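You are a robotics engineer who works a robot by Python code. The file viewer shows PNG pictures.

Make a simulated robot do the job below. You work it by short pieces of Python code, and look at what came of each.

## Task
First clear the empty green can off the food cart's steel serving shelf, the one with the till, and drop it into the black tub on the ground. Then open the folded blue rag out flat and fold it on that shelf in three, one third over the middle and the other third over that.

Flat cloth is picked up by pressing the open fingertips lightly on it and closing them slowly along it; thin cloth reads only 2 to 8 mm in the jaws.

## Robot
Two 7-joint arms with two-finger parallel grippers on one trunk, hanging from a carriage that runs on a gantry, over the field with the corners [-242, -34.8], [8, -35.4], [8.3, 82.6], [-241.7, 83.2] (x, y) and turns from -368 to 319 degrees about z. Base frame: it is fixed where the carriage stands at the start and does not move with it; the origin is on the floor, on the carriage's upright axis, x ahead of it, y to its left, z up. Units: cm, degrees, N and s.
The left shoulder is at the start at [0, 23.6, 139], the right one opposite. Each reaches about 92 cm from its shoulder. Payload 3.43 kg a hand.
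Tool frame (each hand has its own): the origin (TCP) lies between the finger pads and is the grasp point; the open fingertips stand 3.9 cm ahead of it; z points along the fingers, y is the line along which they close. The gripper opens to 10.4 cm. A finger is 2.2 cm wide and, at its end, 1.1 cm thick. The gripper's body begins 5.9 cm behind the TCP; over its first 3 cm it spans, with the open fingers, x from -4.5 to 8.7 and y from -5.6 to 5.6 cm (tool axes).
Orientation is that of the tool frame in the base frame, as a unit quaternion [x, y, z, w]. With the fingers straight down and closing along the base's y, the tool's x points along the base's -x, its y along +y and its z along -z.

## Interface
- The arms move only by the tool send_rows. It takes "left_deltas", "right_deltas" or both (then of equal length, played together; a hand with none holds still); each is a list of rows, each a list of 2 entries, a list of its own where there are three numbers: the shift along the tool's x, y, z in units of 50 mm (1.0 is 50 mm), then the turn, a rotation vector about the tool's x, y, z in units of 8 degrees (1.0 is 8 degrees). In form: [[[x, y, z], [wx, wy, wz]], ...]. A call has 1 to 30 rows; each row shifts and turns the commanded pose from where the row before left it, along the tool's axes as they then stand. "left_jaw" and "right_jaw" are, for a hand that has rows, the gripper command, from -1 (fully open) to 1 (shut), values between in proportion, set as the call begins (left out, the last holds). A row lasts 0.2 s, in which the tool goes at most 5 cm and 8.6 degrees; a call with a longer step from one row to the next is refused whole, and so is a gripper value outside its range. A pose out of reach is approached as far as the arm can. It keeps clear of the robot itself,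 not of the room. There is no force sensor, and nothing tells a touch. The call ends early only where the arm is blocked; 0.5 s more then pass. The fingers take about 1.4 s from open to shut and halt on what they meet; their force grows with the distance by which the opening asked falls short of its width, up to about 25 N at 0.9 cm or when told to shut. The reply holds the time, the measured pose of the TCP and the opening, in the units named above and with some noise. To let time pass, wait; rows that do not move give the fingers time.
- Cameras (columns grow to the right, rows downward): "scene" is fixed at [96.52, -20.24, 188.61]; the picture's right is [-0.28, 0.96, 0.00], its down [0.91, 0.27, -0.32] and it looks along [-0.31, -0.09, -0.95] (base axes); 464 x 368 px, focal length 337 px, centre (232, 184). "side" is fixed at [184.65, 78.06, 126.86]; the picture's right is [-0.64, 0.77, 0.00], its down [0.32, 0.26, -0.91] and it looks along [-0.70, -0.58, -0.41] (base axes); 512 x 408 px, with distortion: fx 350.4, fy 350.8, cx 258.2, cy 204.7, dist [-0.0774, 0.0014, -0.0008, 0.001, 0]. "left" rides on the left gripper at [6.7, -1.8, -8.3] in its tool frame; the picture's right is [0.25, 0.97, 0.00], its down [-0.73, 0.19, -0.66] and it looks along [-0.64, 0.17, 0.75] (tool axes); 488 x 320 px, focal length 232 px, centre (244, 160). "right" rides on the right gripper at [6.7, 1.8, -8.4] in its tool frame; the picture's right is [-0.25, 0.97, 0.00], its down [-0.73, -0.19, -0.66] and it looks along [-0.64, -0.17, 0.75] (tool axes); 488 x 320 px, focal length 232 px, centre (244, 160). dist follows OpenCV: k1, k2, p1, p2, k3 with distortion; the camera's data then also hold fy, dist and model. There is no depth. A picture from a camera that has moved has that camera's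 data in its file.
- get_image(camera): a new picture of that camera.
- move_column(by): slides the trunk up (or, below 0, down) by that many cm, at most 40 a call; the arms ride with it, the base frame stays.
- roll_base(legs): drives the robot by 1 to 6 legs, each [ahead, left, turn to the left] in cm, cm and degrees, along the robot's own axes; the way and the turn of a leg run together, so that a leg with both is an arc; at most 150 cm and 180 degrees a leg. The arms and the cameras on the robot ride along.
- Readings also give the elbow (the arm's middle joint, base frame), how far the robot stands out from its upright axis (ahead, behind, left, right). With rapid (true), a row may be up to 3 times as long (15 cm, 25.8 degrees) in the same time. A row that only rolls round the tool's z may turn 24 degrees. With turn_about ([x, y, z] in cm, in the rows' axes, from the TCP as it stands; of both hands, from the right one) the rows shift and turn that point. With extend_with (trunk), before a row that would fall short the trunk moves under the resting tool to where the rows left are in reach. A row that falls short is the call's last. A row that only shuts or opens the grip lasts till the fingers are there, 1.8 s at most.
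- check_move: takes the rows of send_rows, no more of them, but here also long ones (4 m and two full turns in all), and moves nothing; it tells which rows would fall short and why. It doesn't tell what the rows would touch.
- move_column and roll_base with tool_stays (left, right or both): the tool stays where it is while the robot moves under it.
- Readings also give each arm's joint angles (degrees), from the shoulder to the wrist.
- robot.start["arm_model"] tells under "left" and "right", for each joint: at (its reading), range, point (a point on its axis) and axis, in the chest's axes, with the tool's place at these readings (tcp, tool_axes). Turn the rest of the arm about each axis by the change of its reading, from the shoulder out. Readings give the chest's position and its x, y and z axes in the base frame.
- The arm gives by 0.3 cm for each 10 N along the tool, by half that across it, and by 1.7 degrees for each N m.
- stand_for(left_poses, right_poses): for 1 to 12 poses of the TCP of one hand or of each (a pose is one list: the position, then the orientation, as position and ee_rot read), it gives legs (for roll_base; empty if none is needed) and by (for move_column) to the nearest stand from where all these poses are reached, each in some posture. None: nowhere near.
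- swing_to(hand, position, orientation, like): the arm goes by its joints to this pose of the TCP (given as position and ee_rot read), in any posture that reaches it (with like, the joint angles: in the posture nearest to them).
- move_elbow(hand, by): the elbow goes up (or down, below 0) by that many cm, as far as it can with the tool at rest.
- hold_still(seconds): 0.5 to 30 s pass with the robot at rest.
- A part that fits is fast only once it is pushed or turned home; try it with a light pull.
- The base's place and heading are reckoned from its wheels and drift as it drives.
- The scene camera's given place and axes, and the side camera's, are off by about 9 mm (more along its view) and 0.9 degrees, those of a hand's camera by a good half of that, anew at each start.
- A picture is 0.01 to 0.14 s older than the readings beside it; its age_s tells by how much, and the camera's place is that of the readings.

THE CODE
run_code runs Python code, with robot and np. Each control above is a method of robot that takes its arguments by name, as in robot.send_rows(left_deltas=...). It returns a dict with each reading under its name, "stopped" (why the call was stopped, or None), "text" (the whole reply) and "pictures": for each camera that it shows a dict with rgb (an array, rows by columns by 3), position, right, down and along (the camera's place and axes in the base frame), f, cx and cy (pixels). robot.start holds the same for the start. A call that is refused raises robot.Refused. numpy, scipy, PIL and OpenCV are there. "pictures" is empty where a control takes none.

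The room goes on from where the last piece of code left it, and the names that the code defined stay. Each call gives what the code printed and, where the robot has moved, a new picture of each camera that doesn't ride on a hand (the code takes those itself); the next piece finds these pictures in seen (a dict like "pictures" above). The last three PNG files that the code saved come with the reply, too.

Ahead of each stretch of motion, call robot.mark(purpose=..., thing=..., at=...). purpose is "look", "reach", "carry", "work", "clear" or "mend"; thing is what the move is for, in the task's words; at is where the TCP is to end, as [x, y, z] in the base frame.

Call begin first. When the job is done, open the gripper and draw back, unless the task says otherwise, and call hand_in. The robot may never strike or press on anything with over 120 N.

Request:
begin()

```text
The code runs in /workdir/runs/start0.
time_s: 0.0
left_position: [52.43, 0.89, 123.46]
left_ee_rot: [-0.001, 1.0, -0.001, 0.0]
left_opening: 10.43
left_joint angles: [-23.5, 24.4, 74.2, 19.5, 105.9, 163.9, 129.4]
left_elbow: [20.33, 14.84, 130.44]
right_position: [30.83, -36.35, 113.06]
right_ee_rot: [0.0, 1.0, -0.001, 0.002]
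right_opening: 10.41
right_joint angles: [22.2, -60.0, 95.1, 83.3, 105.9, 163.9, 83.6]
right_elbow: [-1.66, -23.19, 119.84]
trunk travel left (down, up): [-40.3, 23.7]
robot x, y, heading: [0.33, -0.28, 0.2]
stands out: [58.7, 21.7, 32.9, 42.8]
chest position: [-0.08, -0.07, 138.88]
chest axes: [[1.0, 0.0, 0.0], [0.0, 1.0, 0.0], [0.0, 0.0, 1.0]]
at 0 s; pictures: scene, side
```

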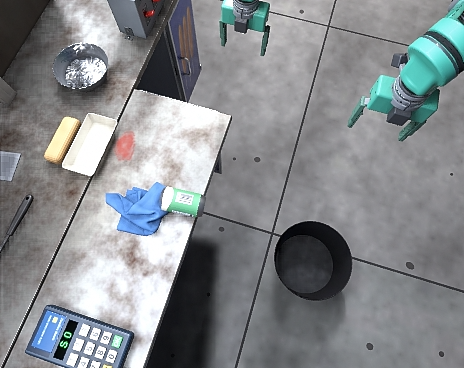

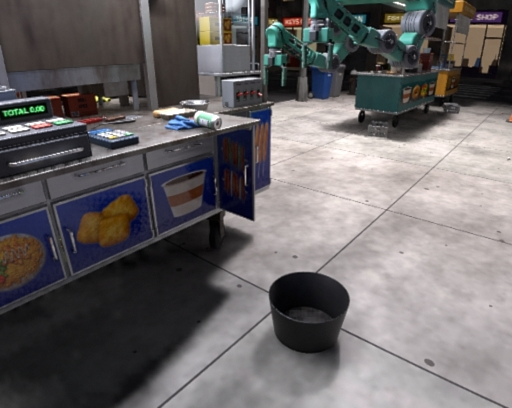

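```python
from PIL import Image
import json
print(robot.start.keys())
for k,v in robot.start.items():
    if k not in('pictures',): print(k, v)
P=robot.start['pictures']
for c,p in P.items():
    print(c,{k:v for k,v in p.items() if k!='rgb'})
def up(rgb,box=None,s=3,name='a.png'):
    im=Image.fromarray(np.asarray(rgb).astype(np.uint8))
    if box: im=im.crop(box)
    im=im.resize((int(im.width*s),int(im.height*s)),Image.BICUBIC); im.save(name); return im
up(P['scene']['rgb'],(0,60,280,368),4,'a.png')
up(P['side']['rgb'],(60,60,300,240),5,'b.png')
L=robot.get_image(camera='left');R=robot.get_image(camera='right')
print(L.keys())
```

```text
dict_keys(['stopped', 'text', 'time_s', 'left_position', 'left_ee_rot', 'left_opening', 'left_joint angles', 'left_elbow', 'right_position', 'right_ee_rot', 'right_opening', 'right_joint angles', 'right_elbow', 'trunk travel left (down, up)', 'robot x, y, heading', 'stands out', 'chest position', 'chest axes', 'pictures', 'arm_model'])
stopped None
text time_s: 0.0
left_position: [52.43, 0.89, 123.46]
left_ee_rot: [-0.001, 1.0, -0.001, 0.0]
left_opening: 10.43
left_joint angles: [-23.5, 24.4, 74.2, 19.5, 105.9, 163.9, 129.4]
left_elbow: [20.33, 14.84, 130.44]
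right_position: [30.83, -36.35, 113.06]
right_ee_rot: [0.0, 1.0, -0.001, 0.002]
right_opening: 10.41
right_joint angles: [22.2, -60.0, 95.1, 83.3, 105.9, 163.9, 83.6]
right_elbow: [-1.66, -23.19, 119.84]
trunk travel left (down, up): [-40.3, 23.7]
robot x, y, heading: [0.33, -0.28, 0.2]
stands out: [58.7, 21.7, 32.9, 42.8]
chest position: [-0.08, -0.07, 138.88]
chest axes: [[1.0, 0.0, 0.0], [0.0, 1.0, 0.0], [0.0, 0.0, 1.0]]
time_s 0.0
left_position [52.43, 0.89, 123.46]
left_ee_rot [-0.001, 1.0, -0.001, 0.0]
left_opening 10.43
left_joint angles [-23.5, 24.4, 74.2, 19.5, 105.9, 163.9, 129.4]
left_elbow [20.33, 14.84, 130.44]
right_position [30.83, -36.35, 113.06]
right_ee_rot [0.0, 1.0, -0.001, 0.002]
right_opening 10.41
right_joint angles [22.2, -60.0, 95.1, 83.3, 105.9, 163.9, 83.6]
right_elbow [-1.66, -23.19, 119.84]
trunk travel left (down, up) [-40.3, 23.7]
robot x, y, heading [0.33, -0.28, 0.2]
stands out [58.7, 21.7, 32.9, 42.8]
chest position [-0.08, -0.07, 138.88]
chest axes [[1.0, 0.0, 0.0], [0.0, 1.0, 0.0], [0.0, 0.0, 1.0]]
arm_model {'left': {'at': [-23.52, 24.39, 74.22, 19.5, 105.86, 163.86, 129.37], 'range': [[-107.0, 107.0], [-66.0, 124.0], [-26.0, 95.0], [2.0, 147.0], [-164.0, 164.0], [-164.0, 164.0], [-172.0, 172.0]], 'point': [[0.0, 23.59, 10.28], [0.0, 23.59, 0.0], [6.12, 20.93, -14.73], [20.27, 14.77, -8.6], [31.63, 9.82, -6.23], [52.35, 0.81, 5.83], [52.35, 0.8, -1.17]], 'axis': [[0.0, 0.0, 1.0], [-0.399, -0.9169, 0.0], [-0.399, -0.9169, 0.0], [-0.399, -0.9169, 0.0], [-0.8088, 0.352, -0.4711], [-0.6699, 0.5497, 0.4991], [-0.0008, 0.001, 1.0]], 'slides': [False, False, False, False, False, False, False], 'tcp': [52.36, 0.79, -15.61], 'tool_axes': [[-1.0, -0.0002, -0.0008], [-0.0002, 1.0, -0.001], [0.0008, -0.001, -1.0]]}, 'right': {'at': [22.21, -60.04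, 95.11, 83.31, 105.85, 163.87, 83.65], 'range': [[-107.0, 107.0], [-66.0, 124.0], [-26.0, 95.0], [2.0, 147.0], [-164.0, 164.0], [-164.0, 164.0], [-172.0, 172.0]], 'point': [[0.0, -23.59, 10.28], [0.0, -23.59, 0.0], [-12.97, -18.3, -8.07], [-1.52, -22.97, -19.15], [9.94, -27.65, -16.72], [30.8, -36.17, -4.55], [30.84, -36.18, -11.55]], 'axis': [[0.0, 0.0, -1.0], [-0.378, -0.9258, 0.0], [-0.378, -0.9258, 0.0], [-0.378, -0.9258, 0.0], [0.8145, -0.3326, 0.4754], [0.8634, -0.097, -0.4951], [0.0057, -0.0018, -1.0]], 'slides': [False, False, False, False, False, False, False], 'tcp': [30.92, -36.21, -26.0], 'tool_axes': [[-1.0, 0.0004, -0.0057], [0.0004, 1.0, -0.0018], [0.0057, -0.0018, -1.0]]}}
scene {'position': array([ 96.52, -20.24, 188.61]), 'right': array([-0.2833,  0.959 ,  0.    ]), 'down': array([ 0.9085,  0.2684, -0.3202]), 'along': array([-0.307 , -0.0907, -0.9474]), 'f': 337.3, 'cx': 232.0, 'cy': 184.0, 'age_s': 0.105}
right {'position': array([ 24.13, -34.37, 121.32]), 'right': array([ 0.2534,  0.9674, -0.001 ]), 'down': array([ 0.7256, -0.1893,  0.6615]), 'along': array([ 0.6398, -0.1683, -0.7499]), 'f': 232.3, 'cx': 244.0, 'cy': 160.0, 'age_s': 0.082}
left {'position': array([ 45.68,  -0.98, 131.66]), 'right': array([-0.2542,  0.9671, -0.0013]), 'down': array([0.7297, 0.1927, 0.656 ]), 'along': array([ 0.6347,  0.1657, -0.7547]), 'f': 232.3, 'cx': 244.0, 'cy': 160.0, 'age_s': 0.096}
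side {'position': array([184.65,  78.06, 126.86]), 'right': array([-0.6354,  0.7722,  0.    ]), 'down': array([ 0.3157,  0.2598, -0.9126]), 'along': array([-0.7047, -0.5799, -0.4089]), 'f': 350.4, 'cx': 258.2, 'cy': 204.7, 'fy': 350.8, 'dist': array([-0.0774,  0.0014, -0.0008,  0.001 ,  0.    ]), 'model': 'radial', 'age_s': 0.084}
dict_keys(['stopped', 'text', 'taken', 'pictures'])
at 0 s; pictures: a.png, b.png
```

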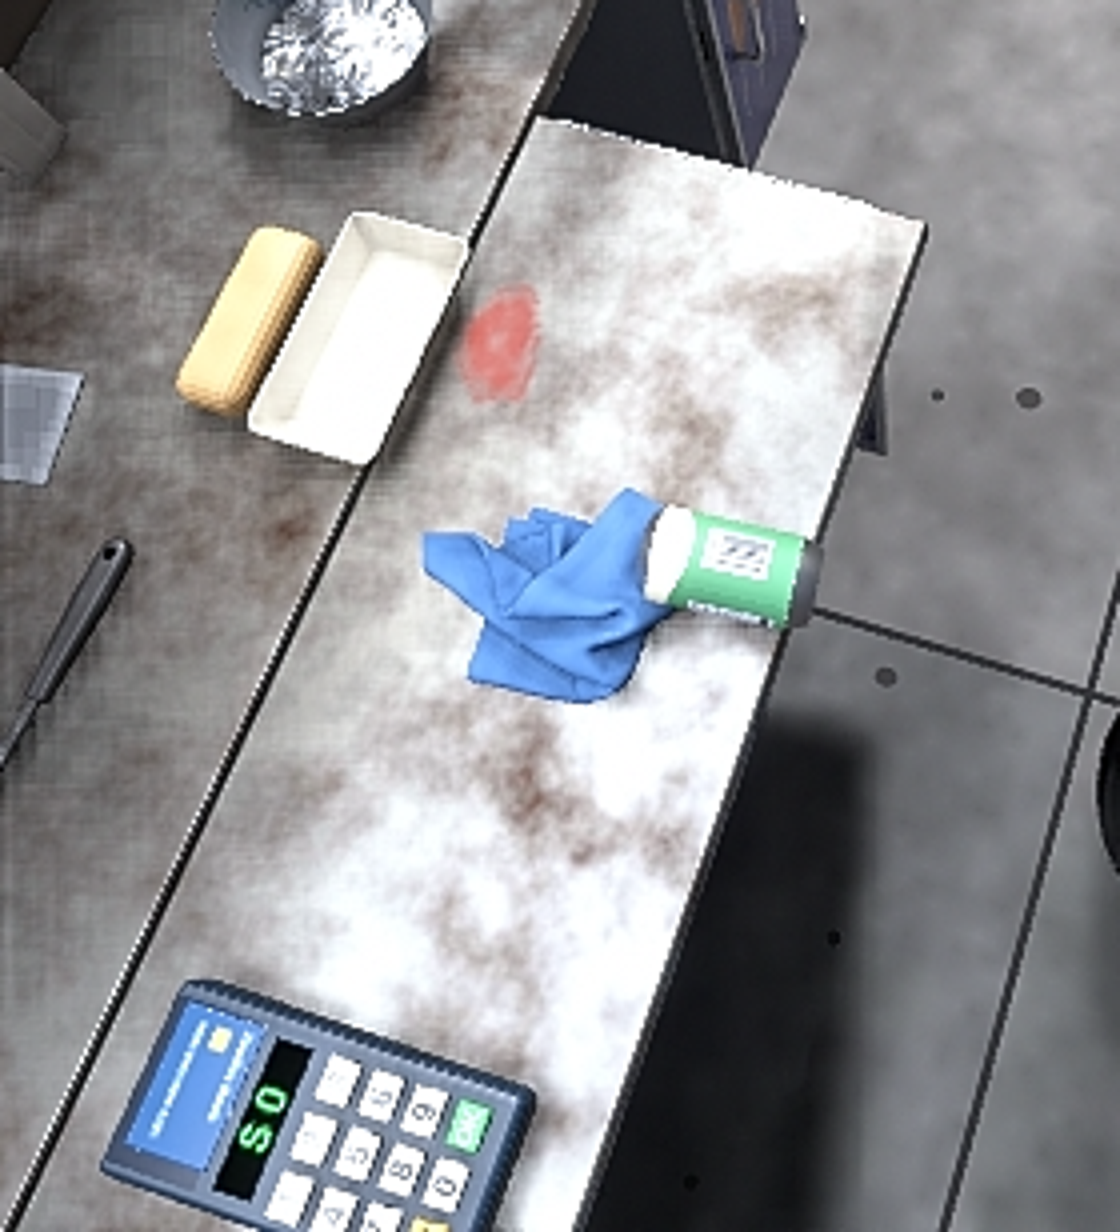

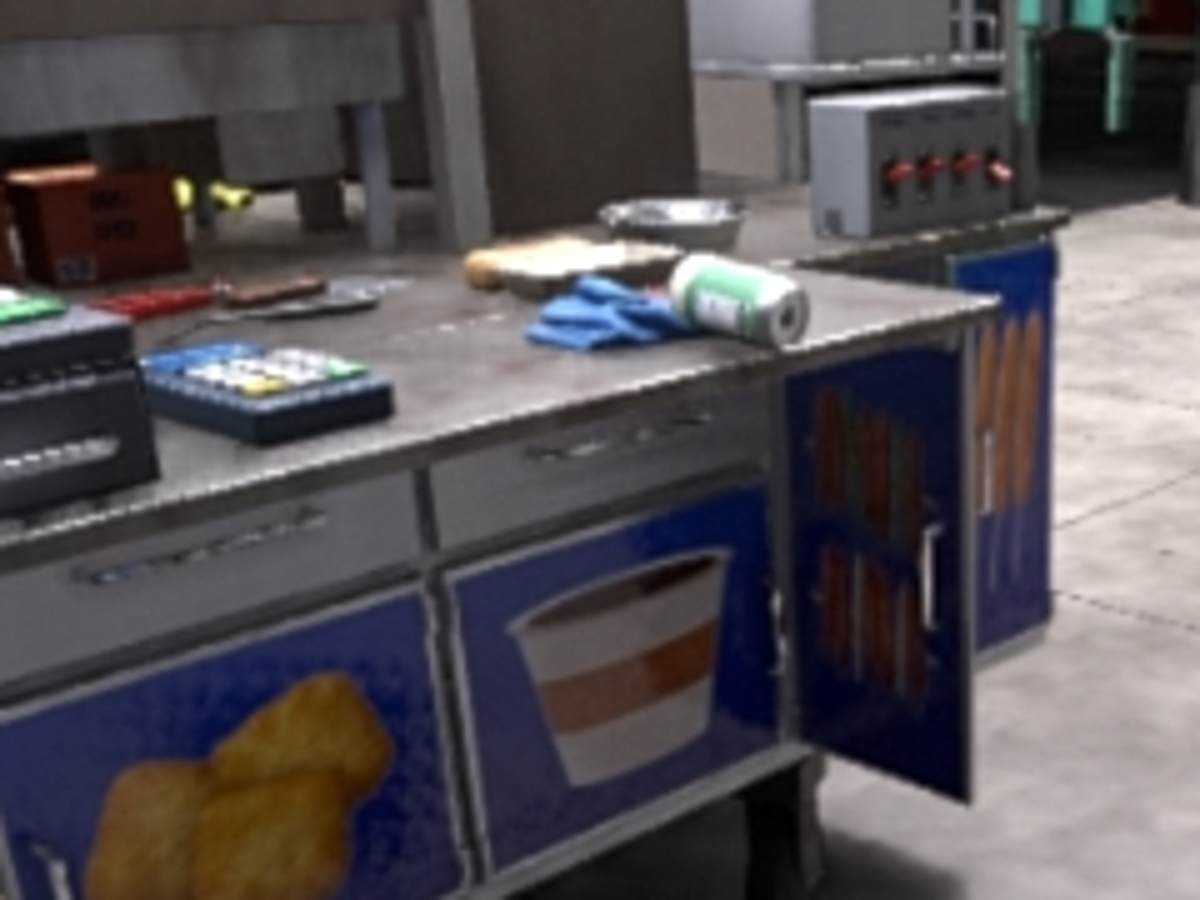

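```python
import cv2
from scipy.spatial.transform import Rotation as Rot
up(L['pictures']['left']['rgb'],None,2.5,'a.png')
up(R['pictures']['right']['rgb'],None,2.5,'b.png')
up(P['side']['rgb'],None,2.5,'c.png')
def ray(p,u,v):
    fx=p['f'];fy=p.get('fy',fx)
    if 'dist' in p and p['dist'] is not None:
        K=np.array([[fx,0,p['cx']],[0,fy,p['cy']],[0,0,1.]])
        x,y=cv2.undistortPoints(np.array([[[u,v]]],float),K,np.array(p['dist'],float))[0,0]
    else: x=(u-p['cx'])/fx;y=(v-p['cy'])/fy
    d=np.array(p['along'])+x*np.array(p['right'])+y*np.array(p['down'])
    return np.array(p['position'],float),d/np.linalg.norm(d)
def onz(p,u,v,z):
    o,d=ray(p,u,v);return o+d*(z-o[2])/d[2]
def tri(*obs):
    A=np.zeros((3,3));b=np.zeros(3);rs=[]
    for p,u,v in obs:
        o,d=ray(p,u,v);M=np.eye(3)-np.outer(d,d);A+=M;b+=M@o;rs.append((o,M))
    x=np.linalg.solve(A,b);return x.round(2),[round(float(np.linalg.norm(M@(x-o))),2) for o,M in rs]
def proj(p,X):
    X=np.atleast_2d(np.array(X,float))-p['position']
    z=X@p['along'];x=X@p['right']/z;y=X@p['down']/z
    if 'dist' in p and p['dist'] is not None:
        k1,k2,p1,p2,k3=p['dist'];r2=x*x+y*y;k=1+k1*r2+k2*r2**2+k3*r2**3
        x,y=x*k+2*p1*x*y+p2*(r2+2*x*x),y*k+p1*(r2+2*y*y)+2*p2*x*y
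    return np.stack([p['cx']+p['f']*x,p['cy']+p.get('fy',p['f'])*y],1)
S=P['scene'];D=P['side']
print('shelf corner',tri((S,927/4,60+224/4),(D,60+998/5,60+297/5)))
print('calc corner',tri((S,533/4,60+1090/4),(D,60+392/5,60+380/5)))
print('can end',tri((S,812/4,60+585/4),(D,60+789/5,60+318/5)))
print('tub',tri((S,313,260),(D,309,297)))
```

```text
shelf corner (array([ 44.14, -36.16,  93.67]), [0.39, 0.39])
calc corner (array([111.54, -41.79,  96.41]), [0.14, 0.14])
can end (array([ 75.35, -35.1 ,  96.32]), [0.07, 0.07])
tub (array([68.31, 12.9 , 20.59]), [0.21, 0.21])
at 0 s; pictures: a.png, b.png, c.png
```

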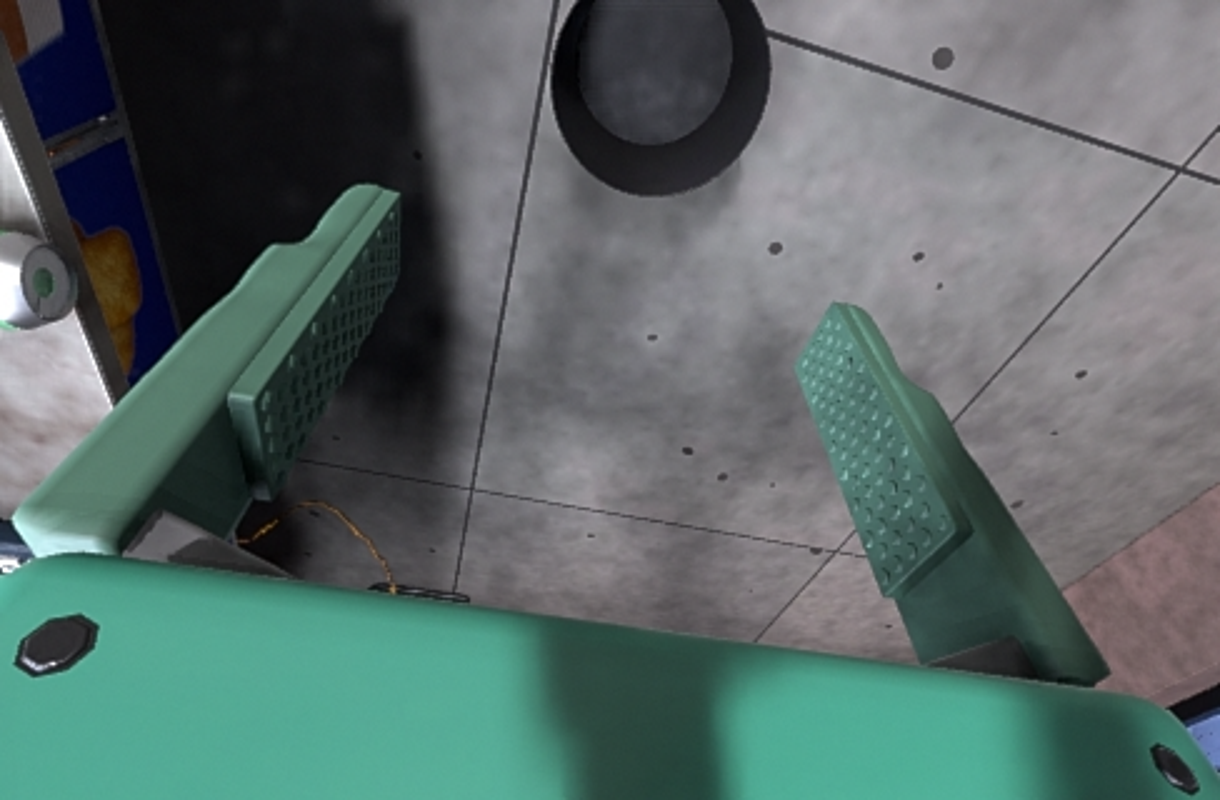

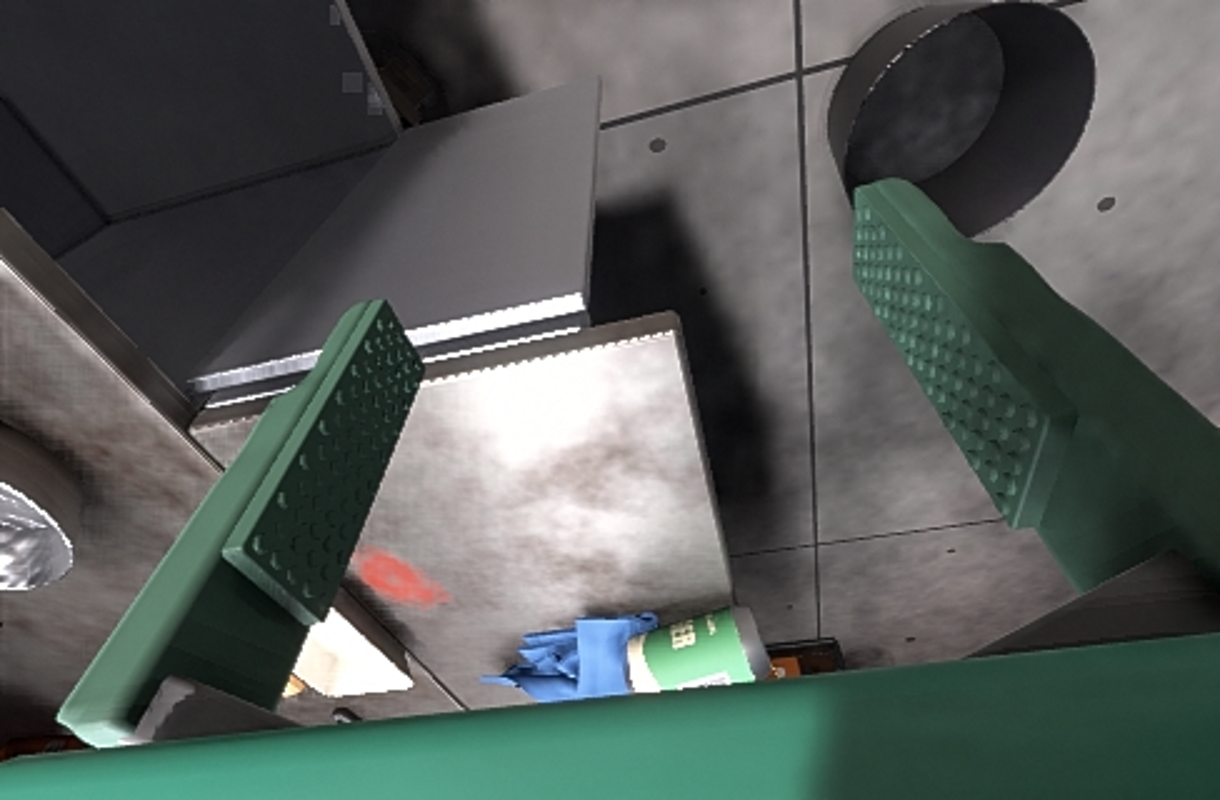

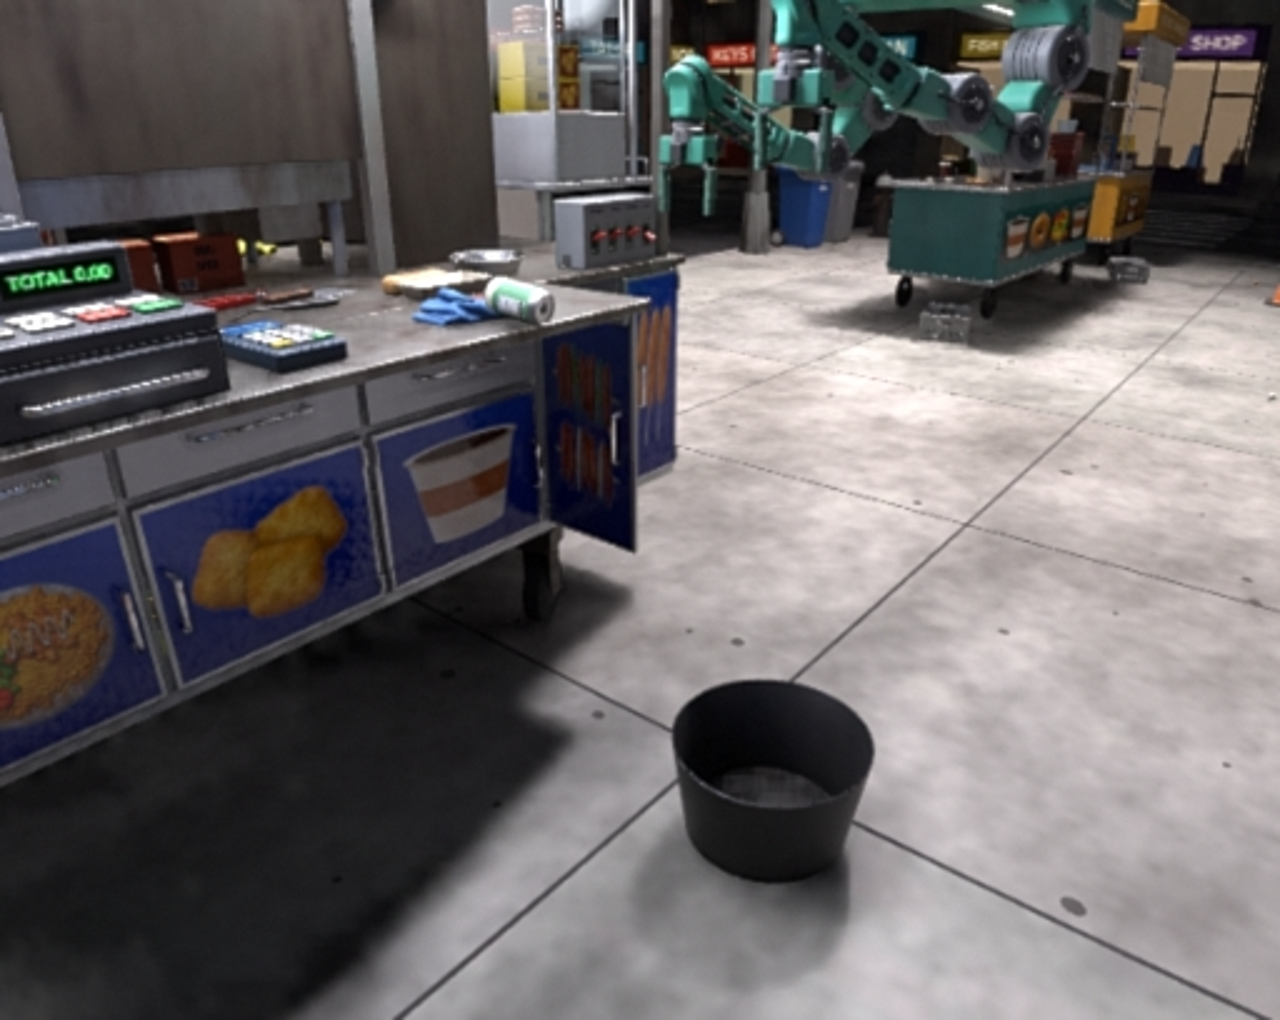

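```python
from PIL import ImageDraw
def ortho(p,z,x0,x1,y0,y1,s=16,name='a.png',grid=5,marks=None):
    # picture: x (ahead) grows downward, y grows to the right
    xs=np.arange(x0,x1,1/s);ys=np.arange(y0,y1,1/s)
    X,Y=np.meshgrid(xs,ys,indexing='ij')
    pts=np.stack([X.ravel(),Y.ravel(),np.full(X.size,z)],1)
    uv=proj(p,pts).astype(np.float32)
    behind=((pts-p['position'])@p['along'])<=0
    uv[behind]=-10
    im=cv2.remap(np.asarray(p['rgb']).astype(np.uint8),uv[:,0].reshape(X.shape),uv[:,1].reshape(X.shape),cv2.INTER_CUBIC)
    I=Image.fromarray(im);d=ImageDraw.Draw(I)
    if grid:
        for x in range(int(np.ceil(x0/grid))*grid,int(x1)+1,grid):
            d.text((2,(x-x0)*s-5),str(x),fill=(255,255,0))
            for y in range(int(np.ceil(y0/grid))*grid,int(y1)+1,grid):
                u,v=(y-y0)*s,(x-x0)*s
                d.line([u-3,v,u+3,v],fill=(255,0,0));d.line([u,v-3,u,v+3],fill=(255,0,0))
        for y in range(int(np.ceil(y0/grid))*grid,int(y1)+1,grid): d.text(((y-y0)*s-8,2),str(y),fill=(255,255,0))
    for m in (marks or []):
        u,v=(m[1]-y0)*s,(m[0]-x0)*s; d.ellipse([u-4,v-4,u+4,v+4],outline=(255,255,0))
    if name: I.save(name)
    return I
ortho(S,93.5,10,125,-100,-25,10,'a.png')
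ortho(S,94,62,95,-68,-30,28,'b.png')
RR=R['pictures']['right'];LL=L['pictures']['left']
print('shelf corner',tri((S,927/4,60+224/4),(D,60+998/5,60+297/5),(RR,676/2.5,332/2.5)))
print('shelf corner',tri((S,927/4,60+224/4),(RR,676/2.5,332/2.5)))
print('shelf corner',tri((D,60+998/5,60+297/5),(RR,676/2.5,332/2.5)))
print('back corner',tri((S,540/4,60+117/4),(RR,191/2.5,432/2.5)))
print('can end',tri((D,60+789/5,60+318/5),(LL,45/2.5,283/2.5)))
print('stain',tri((S,502/4,60+343/4),(RR,395/2.5,578/2.5)))
```

```text
shelf corner (array([ 44.01, -35.98,  93.53]), [0.24, 0.6, 0.45])
shelf corner (array([ 43.75, -35.75,  93.54]), [0.16, 0.16])
shelf corner (array([ 44.23, -35.98,  93.4 ]), [0.51, 0.51])
back corner (array([ 43.47, -68.9 ,  93.59]), [0.3, 0.3])
can end (array([ 75.73, -34.34,  96.06]), [0.51, 0.51])
stain (array([ 63.17, -64.26,  93.59]), [0.18, 0.18])
at 0 s; pictures: a.png, b.png
```

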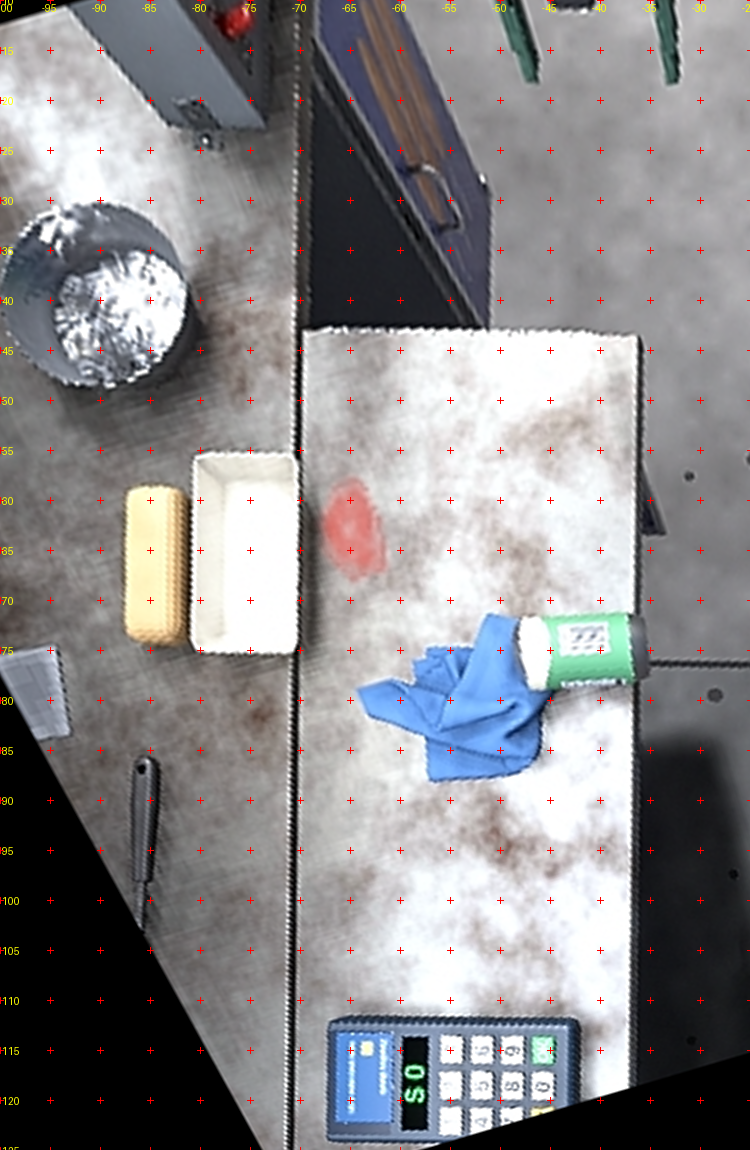

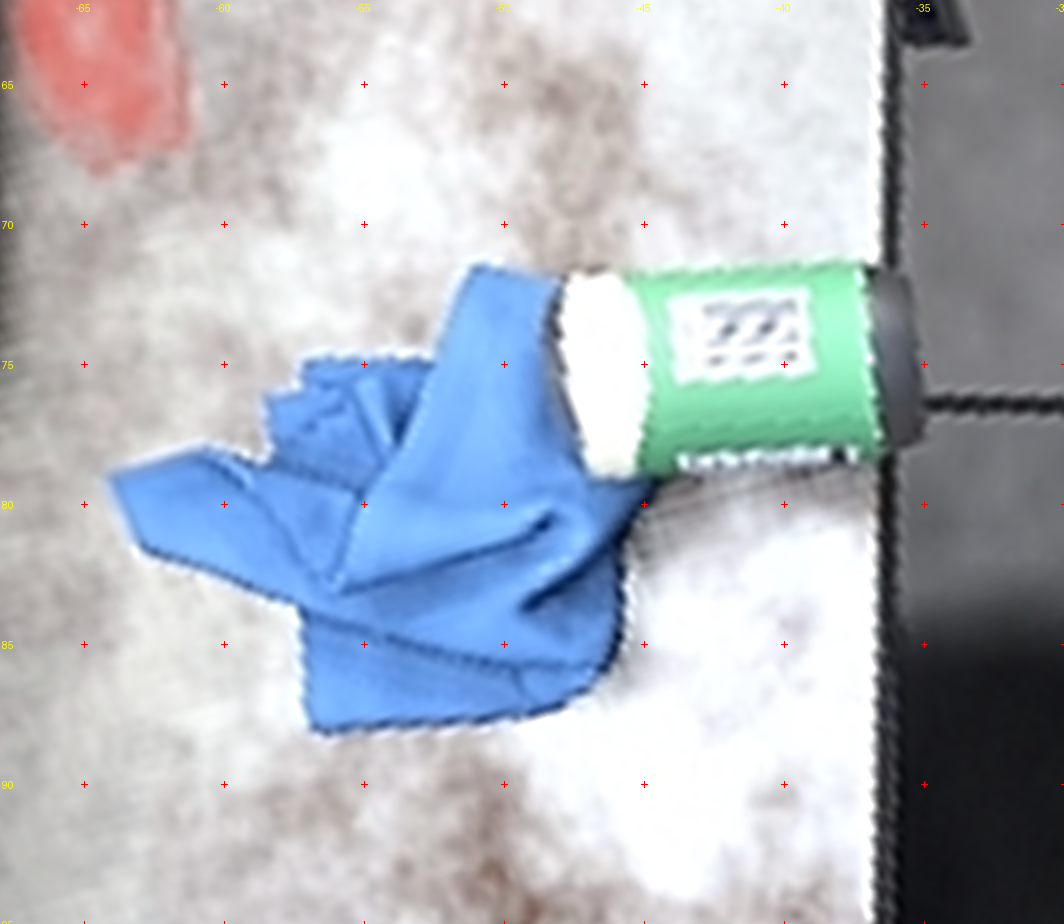

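```python
print('counter corner',onz(D,682/2.5,258/2.5,93.5),'post base',onz(D,663/2.5,255/2.5,93.5))
print('box front-bottom L',onz(D,572/2.5,268/2.5,93.5),'R',onz(D,655/2.5,258/2.5,93.5))
print('mid post',onz(D,383/2.5,275/2.5,93.5))
def circ(c,a,r,n=40):
    a=np.array(a,float);a/=np.linalg.norm(a);u=np.cross(a,[1,0.01,0.02]);u/=np.linalg.norm(u);v=np.cross(a,u)
    t=np.linspace(0,2*np.pi,n);return np.array(c)+r*(np.outer(np.cos(t),u)+np.outer(np.sin(t),v))
def overlay(p,curves,box,s,name):
    im=up(p['rgb'],box,s,name);d=ImageDraw.Draw(im)
    x0,y0=(box[0],box[1]) if box else (0,0)
    for c in curves:
        uv=(proj(p,c)-[x0,y0])*s
        if len(uv)==1: d.ellipse([uv[0,0]-4,uv[0,1]-4,uv[0,0]+4,uv[0,1]+4],outline=(255,0,0))
        else: d.line([tuple(q) for q in uv],fill=(255,0,0))
    im.save(name);return im
a=np.array([75.5,-35.2,96.6]);b=np.array([76.2,-46.6,98.8])
cv=[circ(a,b-a,3.3),circ(b,b-a,3.3)]
i1=overlay(S,cv,(140,170,220,230),8,'t.png');i2=overlay(D,cv,(160,95,240,155),8,'t.png');i3=overlay(RR,cv,(230,230,320,290),8,'t.png')
im=Image.new('RGB',(1360,960));im.paste(i1,(0,0));im.paste(i2,(640,0));im.paste(i3,(0,480));im.save('a.png')
tub=[circ([68.3,12.9,20.6],[0,0,1],19),circ([68.3,12.9,0],[0,0,1],15)]
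i1=overlay(S,tub,(260,205,370,315),5,'t.png');i2=overlay(D,tub,(255,255,365,365),5,'t.png');i3=overlay(LL,tub,(210,0,320,110),5,'t.png');i4=overlay(RR,tub,(330,0,440,110),5,'t.png')
im=Image.new('RGB',(1100,1100));im.paste(i1,(0,0));im.paste(i2,(550,0));im.paste(i3,(0,550));im.paste(i4,(550,550));im.save('b.png')
up(D['rgb'],(200,0,480,130),4.5,'c.png')
import os;os.remove('t.png')
```

```text
counter corner [ -7.00401293 -67.03854502  93.5       ] post base [ -8.29261988 -74.5425796   93.5       ]
box front-bottom L [ 24.19935105 -77.73377831  93.5       ] R [ -2.39401323 -72.5959595   93.5       ]
mid post [  59.50441209 -107.26103763   93.5       ]
at 0 s; pictures: a.png, b.png, c.png
```

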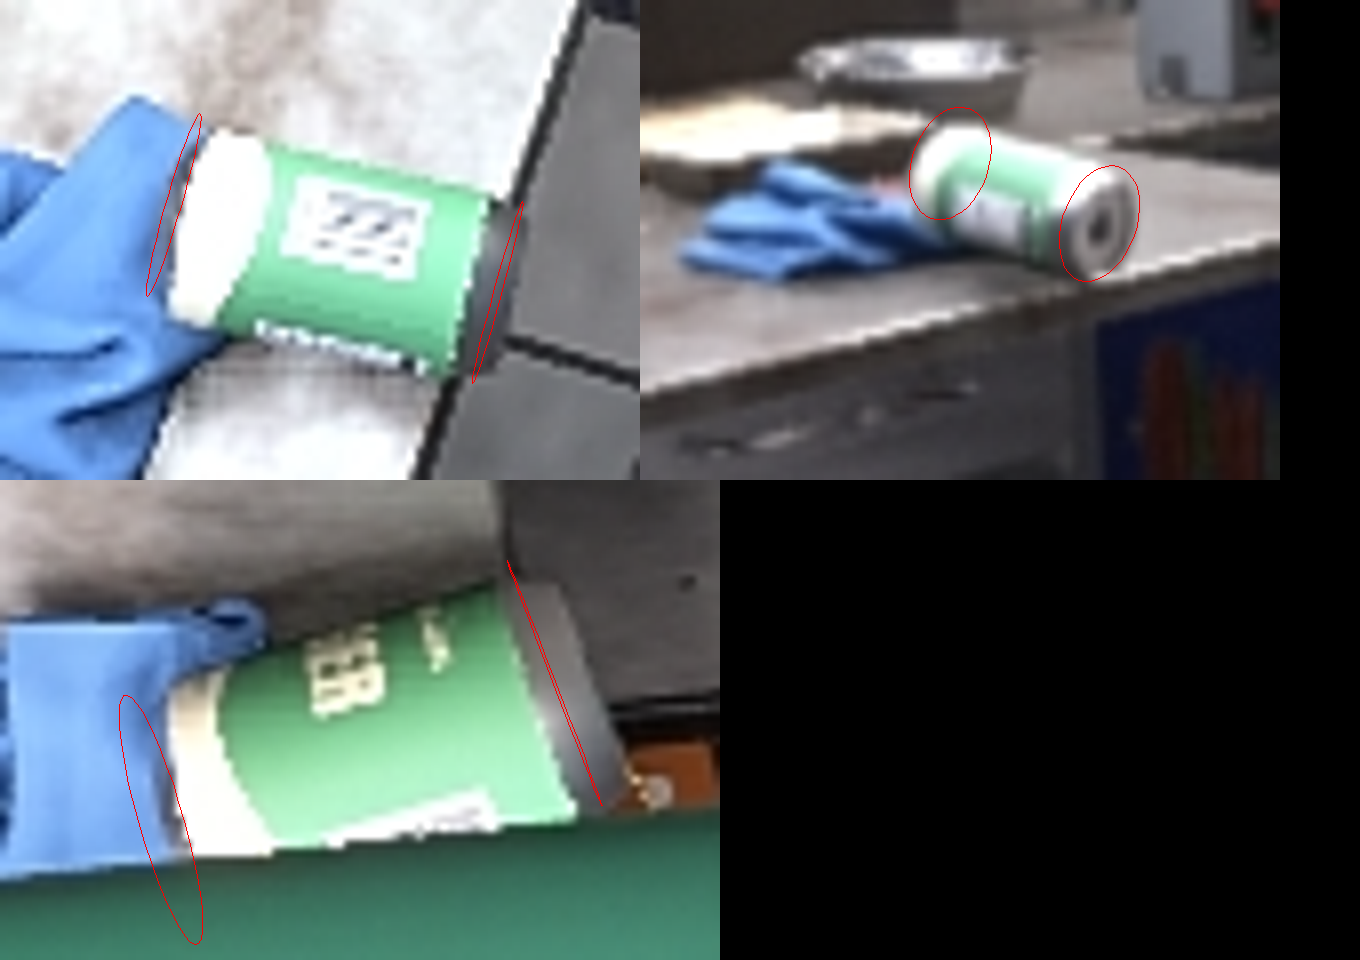

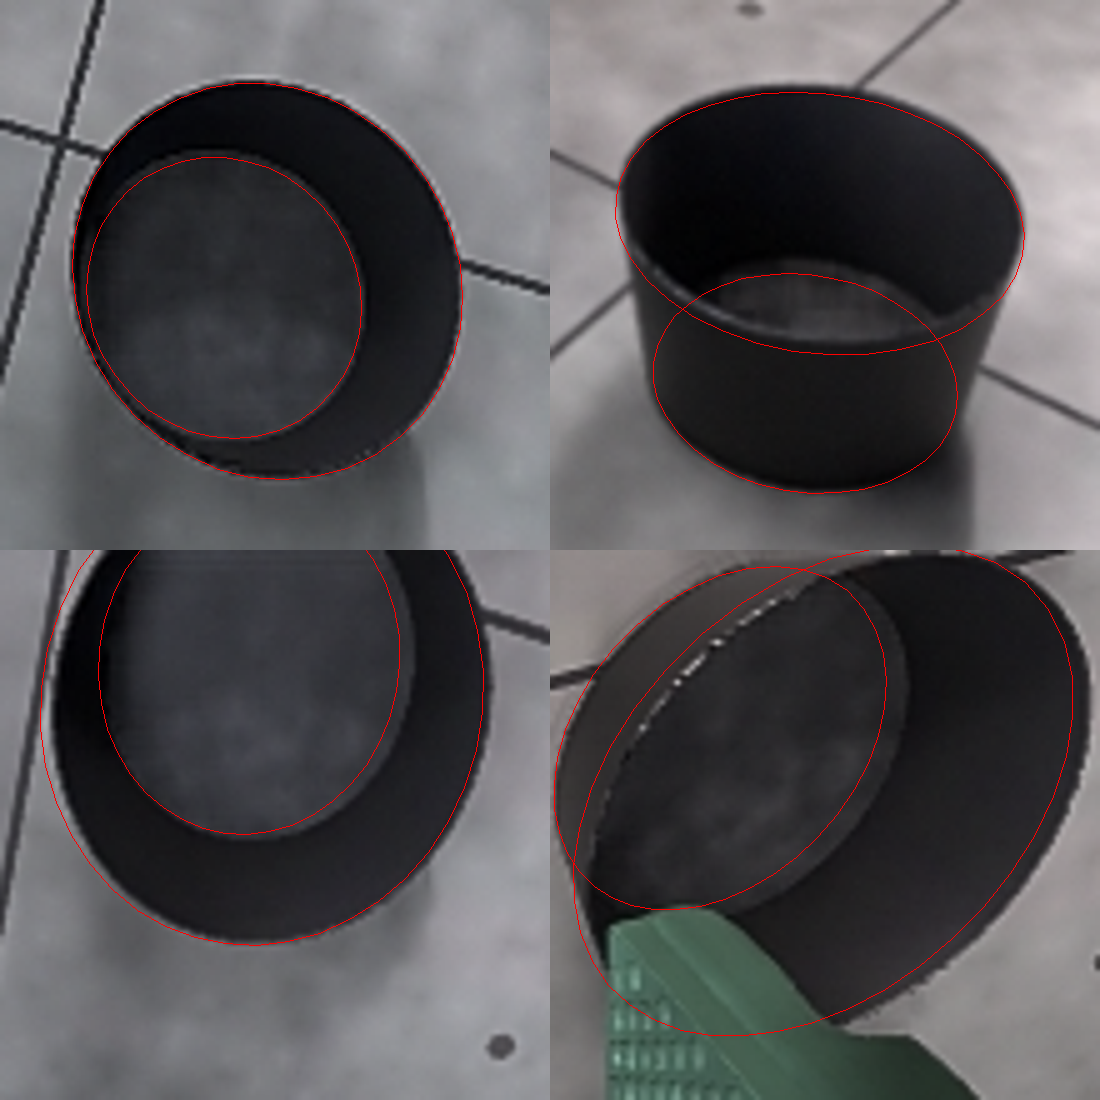

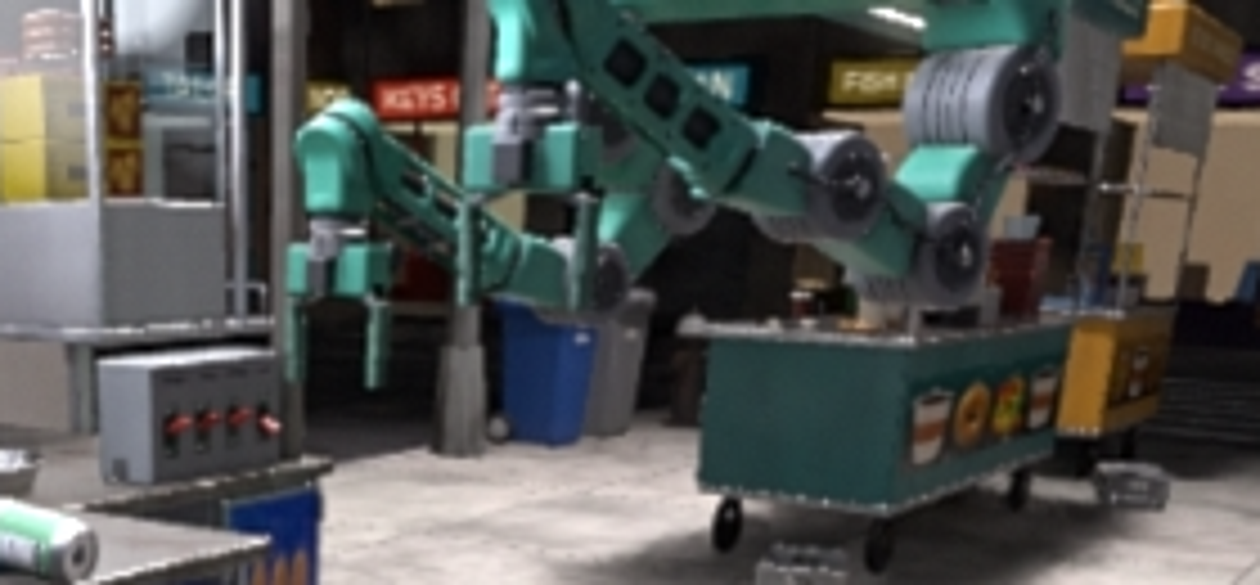

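```python
from scipy.optimize import least_squares
from scipy.interpolate import PchipInterpolator, CubicSpline
from scipy.spatial.transform import Slerp, RotationSpline
np.set_printoptions(precision=2,suppress=True,linewidth=150)
AM=robot.start['arm_model']
def fk(h,q,allp=False):
    m=AM[h];Rm=np.eye(3);t=np.zeros(3);pts=[]
    for i in range(7):
        a=np.array(m['axis'][i]);a=a/np.linalg.norm(a);p=np.array(m['point'][i]);pts.append(Rm@p+t)
        r=Rot.from_rotvec(a*np.radians(q[i]-m['at'][i])).as_matrix()
        t=t+Rm@(p-r@p);Rm=Rm@r
    pos=Rm@np.array(m['tcp'])+t;ax=Rm@np.array(m['tool_axes']).T
    return (pos,ax,np.array(pts)) if allp else (pos,ax)
def chest(x,y,hd,z=138.9): return np.array([x,y,z]),Rot.from_euler('z',hd,degrees=True).as_matrix()
def ik(h,ch,p,Rm,q0):
    c,C=ch;pl=C.T@(np.array(p)-c);Rl=C.T@Rm;rg=np.array(AM[h]['range']);q0=np.clip(np.array(q0,float),rg[:,0]+1e-3,rg[:,1]-1e-3)
    def f(q):
        a,b=fk(h,q);return np.r_[a-pl,Rot.from_matrix(b@Rl.T).as_rotvec()*30,(q-q0)*1e-3]
    r=least_squares(f,q0,bounds=(rg[:,0],rg[:,1]),max_nfev=60)
    return r.x,float(np.linalg.norm(r.fun[:6]))
def ori(xdir,tilt=0,tdir=0):
    # fingers down, tool x pointing at heading xdir; then fingers leaned by tilt toward heading tdir
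    a=np.radians(xdir);x=np.array([np.cos(a),np.sin(a),0]);z=np.array([0,0,-1.]);M=np.stack([x,np.cross(z,x),z],1)
    t=np.radians(tdir);ax=np.cross(z,[np.cos(t),np.sin(t),0])
    return Rot.from_rotvec(ax*np.radians(tilt)).as_matrix()@M
st=dict(robot.start)
for hd,bx,by in [(20,7.5,-5),(25,7.5,0),(15,7.5,-5)]:
    ch=chest(bx,by,hd);q=st['right_joint angles']
    print('stand',bx,by,hd)
    for xd in (90,270):
        q=st['right_joint angles']
        for k in np.linspace(0,1,5)[1:]:
            q,e=ik('right',ch,np.array([50,-28,113])*(1-k)+k*np.array([75.8,-40,112]),ori((180+hd)*(1-k)+k*xd),q)
        print(xd,q,round(e,2));q,e=ik('right',ch,[75.8,-40,98],ori(xd),q);print(xd,q,round(e,2))
        q,e=ik('right',ch,[68,13.5,98],ori(xd+55),q);print(' tub hi',q,round(e,2))
        q,e=ik('right',chest(bx,by,hd,105),[68,13.5,48],ori(xd+55,20,35),q);print(' tub lo',q,round(e,2))
import inspect
print([m for m in dir(robot) if not m.startswith('_')])
```

```text
stand 7.5 -5 20
90 [ 33.64  53.37 -12.97  77.46 103.82 164.   172.  ] 5.43
90 [ 34.17  43.66 -13.08  79.68 104.96 164.   172.  ] 10.18
 tub hi [-16.7   48.94 -13.09  73.45 105.36 163.91 172.  ] 12.12
 tub lo [ -4.04  37.71 -13.08  64.98 164.   102.49 172.  ] 23.21
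270 [ 32.03  29.04  55.35  21.24 130.41 133.87  28.39] 0.0
270 [ 32.03  27.37  40.39  24.22 143.27 112.33  41.25] 0.0
 tub hi [-17.8   52.11  16.43  16.34 148.11 102.41  40.91] 0.0
 tub lo [-18.15  40.49   5.59  24.54 162.74  59.22  57.97] 0.0
stand 7.5 0 25
90 [ 43.54  52.79 -12.74  77.94 104.73 164.   172.  ] 2.79
90 [ 43.81  43.28 -13.08  80.13 105.32 164.   172.  ] 8.85
 tub hi [ -8.6   43.53 -13.08  79.55 107.55 161.7  172.  ] 8.6
 tub lo [  4.77  31.   -13.09  72.91 164.   104.01 172.  ] 20.46
270 [ 42.7   27.84  55.11  23.55 129.31 135.46  21.61] 0.0
270 [ 42.7   26.11  40.26  26.46 142.63 113.55  34.93] 0.0
 tub hi [ -9.62  26.75  39.97  25.83 142.84 113.16  32.46] 0.0
 tub lo [ -9.56  15.8   27.25  34.08 161.84  67.06  51.16] 0.0
stand 7.5 -5 15
90 [ 27.8   56.11 -13.06  73.86 103.75 164.   172.  ] 6.12
90 [ 28.34  45.77 -13.08  77.17 104.9  164.   172.  ] 11.38
 tub hi [-20.91  50.81 -13.08  71.07 107.29 161.8  172.  ] 13.37
 tub lo [ -9.07  40.17 -13.08  61.96 164.   101.21 172.  ] 23.59
270 [ 26.11  35.9   48.29  19.92 132.19 131.23  31.08] 0.0
270 [ 26.11  35.2   32.76  22.21 144.6  109.73  43.49] 0.0
 tub hi [-22.2   74.02 -12.99  18.73 151.32  95.11  43.53] 0.32
 tub lo [-22.65  56.8  -13.09  22.48 164.    53.48  59.63] 0.64
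['Refused', 'start']
at 0 s; pictures: none, as the robot has not moved
```

```python
H=('left','right')
def meas(r,h): return np.array(r[h+'_position'],float),Rot.from_quat(r[h+'_ee_rot']).as_matrix()
cmd={h:meas(st,h) for h in H}
def upd(r,sync=False):
    for k,v in r.items():
        if k not in('pictures',): st[k]=v
    if sync:
        for h in H: cmd[h]=meas(r,h)
def show(r=None):
    r=r or st
    print('t',r['time_s'],'stopped',r['stopped'],'base',r['robot x, y, heading'],'chest',r['chest position'])
    for h in H:
        p,M=meas(r,h)
        print(' ',h,p,'err',p-cmd[h][0],round(np.degrees(Rot.from_matrix(M@cmd[h][1].T).magnitude()),1),'open',r[h+'_opening'],'q',r[h+'_joint angles'],'elb',r[h+'_elbow'])
def plan(way,step=4.0,rstep=7.0,ease=True,nmin=1,start=None):
    # way: {hand:[(p,R),...]} equal lengths; smooth path through them
    start=start or cmd
    n=len(next(iter(way.values())))
    Ps={h:np.array([start[h][0]]+[np.array(w[0],float) for w in way[h]]) for h in way}
    Rs={}
    for h in way:
        l=[start[h][1]]
        for w in way[h]: l.append(l[-1] if w[1] is None else w[1])
        Rs[h]=Rot.from_matrix(np.array(l))
    seg=np.max([np.maximum(np.linalg.norm(np.diff(Ps[h],axis=0),axis=1)/step,np.degrees((Rs[h][:-1].inv()*Rs[h][1:]).magnitude())/rstep) for h in way],0)
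    kn=np.r_[0,np.cumsum(np.maximum(seg,1e-3))]
    fp={h:PchipInterpolator(kn,Ps[h]) for h in way};fr={h:Slerp(kn,Rs[h]) for h in way}
    s=np.linspace(0,kn[-1],600)
    c=np.max([np.maximum(np.linalg.norm(np.diff(fp[h](s),axis=0),axis=1)/step,np.degrees((fr[h](s[:-1]).inv()*fr[h](s[1:])).magnitude())/rstep) for h in way],0)
    c=np.r_[0,np.cumsum(c+1e-9)]
    N=max(nmin,1)
    while True:
        w=np.ones(N)
        if ease and N>=4: w[0]=w[-1]=0.45;w[1]=min(w[1],0.85);w[-2]=min(w[-2],0.8)
        if c[-1]/w.sum()<=1.0: break
        N+=1
    t=np.clip(np.interp(np.cumsum(w)/w.sum()*c[-1],c,s),0,kn[-1])
    return {h:list(zip(fp[h](t),fr[h](t).as_matrix())) for h in way}
def torows(poses,p0):
    rows=[];p,M=p0
    for q,N in poses:
        rows.append([(M.T@(q-p)/5).tolist(),(np.degrees(Rot.from_matrix(M.T@N).as_rotvec())/8).tolist()]);p,M=q,N
    return rows
def check(pl):
    kw={h+'_deltas':torows(pl[h][:30],cmd[h]) for h in pl}
    r=robot.check_move(**kw);print(len(next(iter(pl.values()))),'rows:',r['text']);return r
def jaw(w): return float(np.clip(1-2*w/10.4,-1,1))
def run(pl,quiet=False,**jw):
    n=len(next(iter(pl.values())))
    for i in range(0,n,30):
        kw={h+'_deltas':torows(pl[h][i:i+30],cmd[h]) for h in pl}
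        if i==0:
            for h,v in jw.items(): kw[h+'_jaw']=jaw(v)
        r=robot.send_rows(**kw);upd(r)
        for h in pl: cmd[h]=pl[h][min(i+29,n-1)]
        if r['stopped']:
            print('STOPPED',r['text']);show();upd(r,True);return r
    if not quiet: show()
    return r
def stay(hs,n): return {h:[cmd[h]]*n for h in hs}
def pic(c): return robot.get_image(camera=c)['pictures'][c]
def simq(h,poses,ch,q):
    out=[]
    for p,M in poses:
        q,e=ik(h,ch,p,M,q);out.append((q,e))
    return out
pl=plan({'right':[([53,-21,124],ori(180,12,0))]})
check(pl)
ch=chest(7.7,-33,-12)
q=st['left_joint angles']
Rcan=Rot.from_euler('y',-7,degrees=True).as_matrix()@ori(93,11,-87)
print(Rcan)
for p,M,z in [([66,-42,118],ori(130,10,-30),138.9),([74.5,-38.5,109],Rcan,138.9),([75.8,-40.3,98.8],Rcan,138.9),([73,-25,106],ori(105,15,-10),138.9),([69,0,92],ori(115,20,10),138.9),([66,12,73],ori(120,30,22),138.9)]:
    q,e=ik('left',chest(7.7,-33,-12,z),p,M,q);print(p,q,round(e,2))
```

```text
9 rows: right hand would fall short: row 2 (row 2: joint 3, 6 at its end (1 is at the shoulder); short by 2.3 cm and 0.0 degrees; another posture of the arm reaches the last pose; with extend_with the robot looks for a place from which the rows are in reach)
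[[-0.03  0.99  0.13]
 [ 0.98  0.05 -0.19]
 [-0.2   0.12 -0.97]]
[66, -42, 118] [-19.06  23.47  62.44  29.03 131.06 132.62 112.24] 0.0
[74.5, -38.5, 109] [-10.5   36.87  41.97  21.94 152.27 108.9   80.49] 0.0
[75.8, -40.3, 98.8] [-11.51  48.54  20.12  17.73 160.91  89.56  88.26] 0.0
[73, -25, 106] [ -2.41  12.9   49.44  45.18 141.69 113.17  82.04] 0.0
[69, 0, 92] [ 21.98  -3.93  43.54  55.26 153.75  89.16  78.77] 0.0
[66, 12, 73] [ 33.06  23.88 -12.91  57.72 164.    45.42  90.24] 1.19
at 0 s; pictures: scene, side
```

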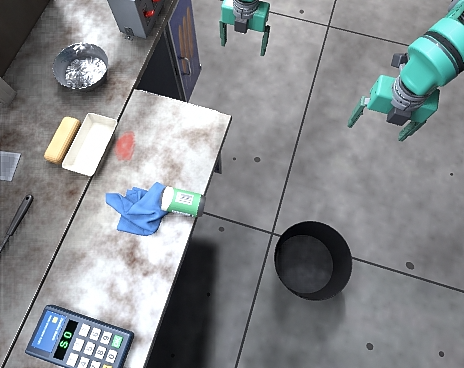

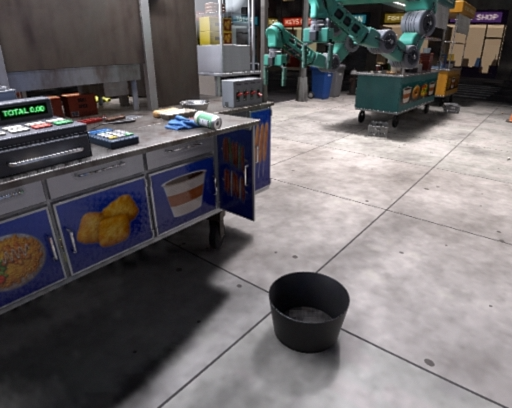

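```python
pl=plan({'right':[([42,-29.5,115.5],ori(180,7,0)),([53,-21,124],ori(180,12,0))]})
check(pl)
q=[22,-3.93,43.54,55.26,153.75,89.16,78.77]
for z in (138.9,119):
  for p,M in [([66,12,z-62],ori(120,15,22)),([66,12,z-66],ori(120,15,22)),([66,12,z-66],ori(120,20,30)),([66,12,z-68],ori(120,10,40))]:
    q1,e=ik('left',chest(7.7,-33,-12,z),p,M,q);print(z,p,q1,round(e,2))
```

```text
9 rows: every row is in reach
138.9 [66, 12, 76.9] [ 34.36  16.9   20.9   34.   161.91  66.63  79.39] 0.0
138.9 [66, 12, 72.9] [ 34.31  35.57 -12.    42.37 164.    59.56  81.73] 0.06
138.9 [66, 12, 72.9] [ 33.21  21.12  13.26  30.25 161.94  52.36  87.45] 0.0
138.9 [66, 12, 70.9] [ 33.15  48.96 -13.04  18.76 161.79  51.91  88.07] 0.94
119 [66, 12, 57] [ 34.36  16.9   20.9   34.   161.91  66.63  79.39] 0.0
119 [66, 12, 53] [ 34.31  35.57 -12.    42.37 164.    59.56  81.73] 0.06
119 [66, 12, 53] [ 33.21  21.12  13.26  30.25 161.94  52.36  87.45] 0.0
119 [66, 12, 51] [ 33.15  48.96 -13.04  18.76 161.79  51.91  88.07] 0.94
at 0 s; pictures: scene, side
```

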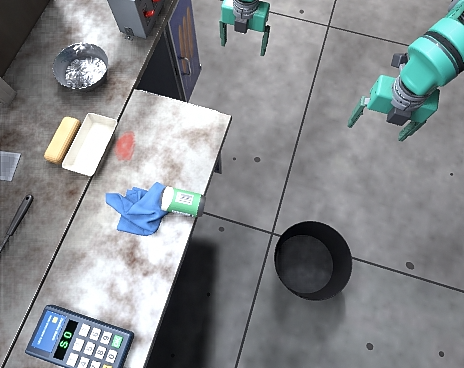

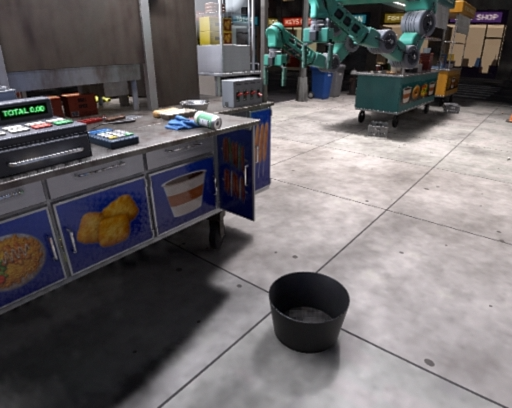

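```python
robot.mark(purpose='reach',thing='green can (stand by the shelf, right hand clear of the cart)',at=[59,-43,123.5])
run(pl)
r=robot.roll_base(legs=[[10.5,-31.9,-12]]);upd(r,True);print(r['text'])
Lp=pic('left');Rp=pic('right')
up(Lp['rgb'],None,2.5,'a.png');up(Rp['rgb'],None,2.5,'b.png')
```

```text
t 2.4 stopped None base [0.33, -0.28, 0.2] chest [0.03, 0.02, 139.14]
  left [ 52.41   0.88 123.44] err [-0.02 -0.01 -0.02] 0.1 open 10.43 q [-23.5, 24.0, 73.8, 20.2, 106.1, 163.6, 129.6] elb [20.17, 14.92, 130.29]
  right [ 53.   -21.07 123.94] err [ 0.   -0.07 -0.06] 0.3 open 10.41 q [-3.1, 2.5, 76.8, 50.4, 106.8, 162.2, 110.3] elb [17.26, -22.73, 123.94]
time_s: 4.8
left_position: [58.45, -42.35, 123.4]
left_ee_rot: [0.103, 0.995, -0.002, 0.001]
left_opening: 10.43
left_joint angles: [-23.5, 24.0, 73.9, 20.2, 106.1, 163.6, 129.6]
left_elbow: [29.98, -22.01, 130.26]
right_position: [54.6, -63.76, 123.94]
right_ee_rot: [0.105, 0.989, -0.01, 0.105]
right_opening: 10.41
right_joint angles: [-3.1, 2.5, 76.6, 50.6, 106.9, 162.2, 110.3]
right_elbow: [19.32, -58.08, 123.57]
trunk travel left (down, up): [-40.6, 23.4]
robot x, y, heading: [7.19, -32.61, -12.1]
stands out: [58.7, 9.4, 32.9, 31.1]
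chest position: [7.04, -32.28, 139.3]
chest axes: [[0.9784, -0.2066, 0.0001], [0.2066, 0.9784, -0.0002], [-0.0001, 0.0002, 1.0]]
at 5 s; pictures: scene, side, a.png, b.png
```

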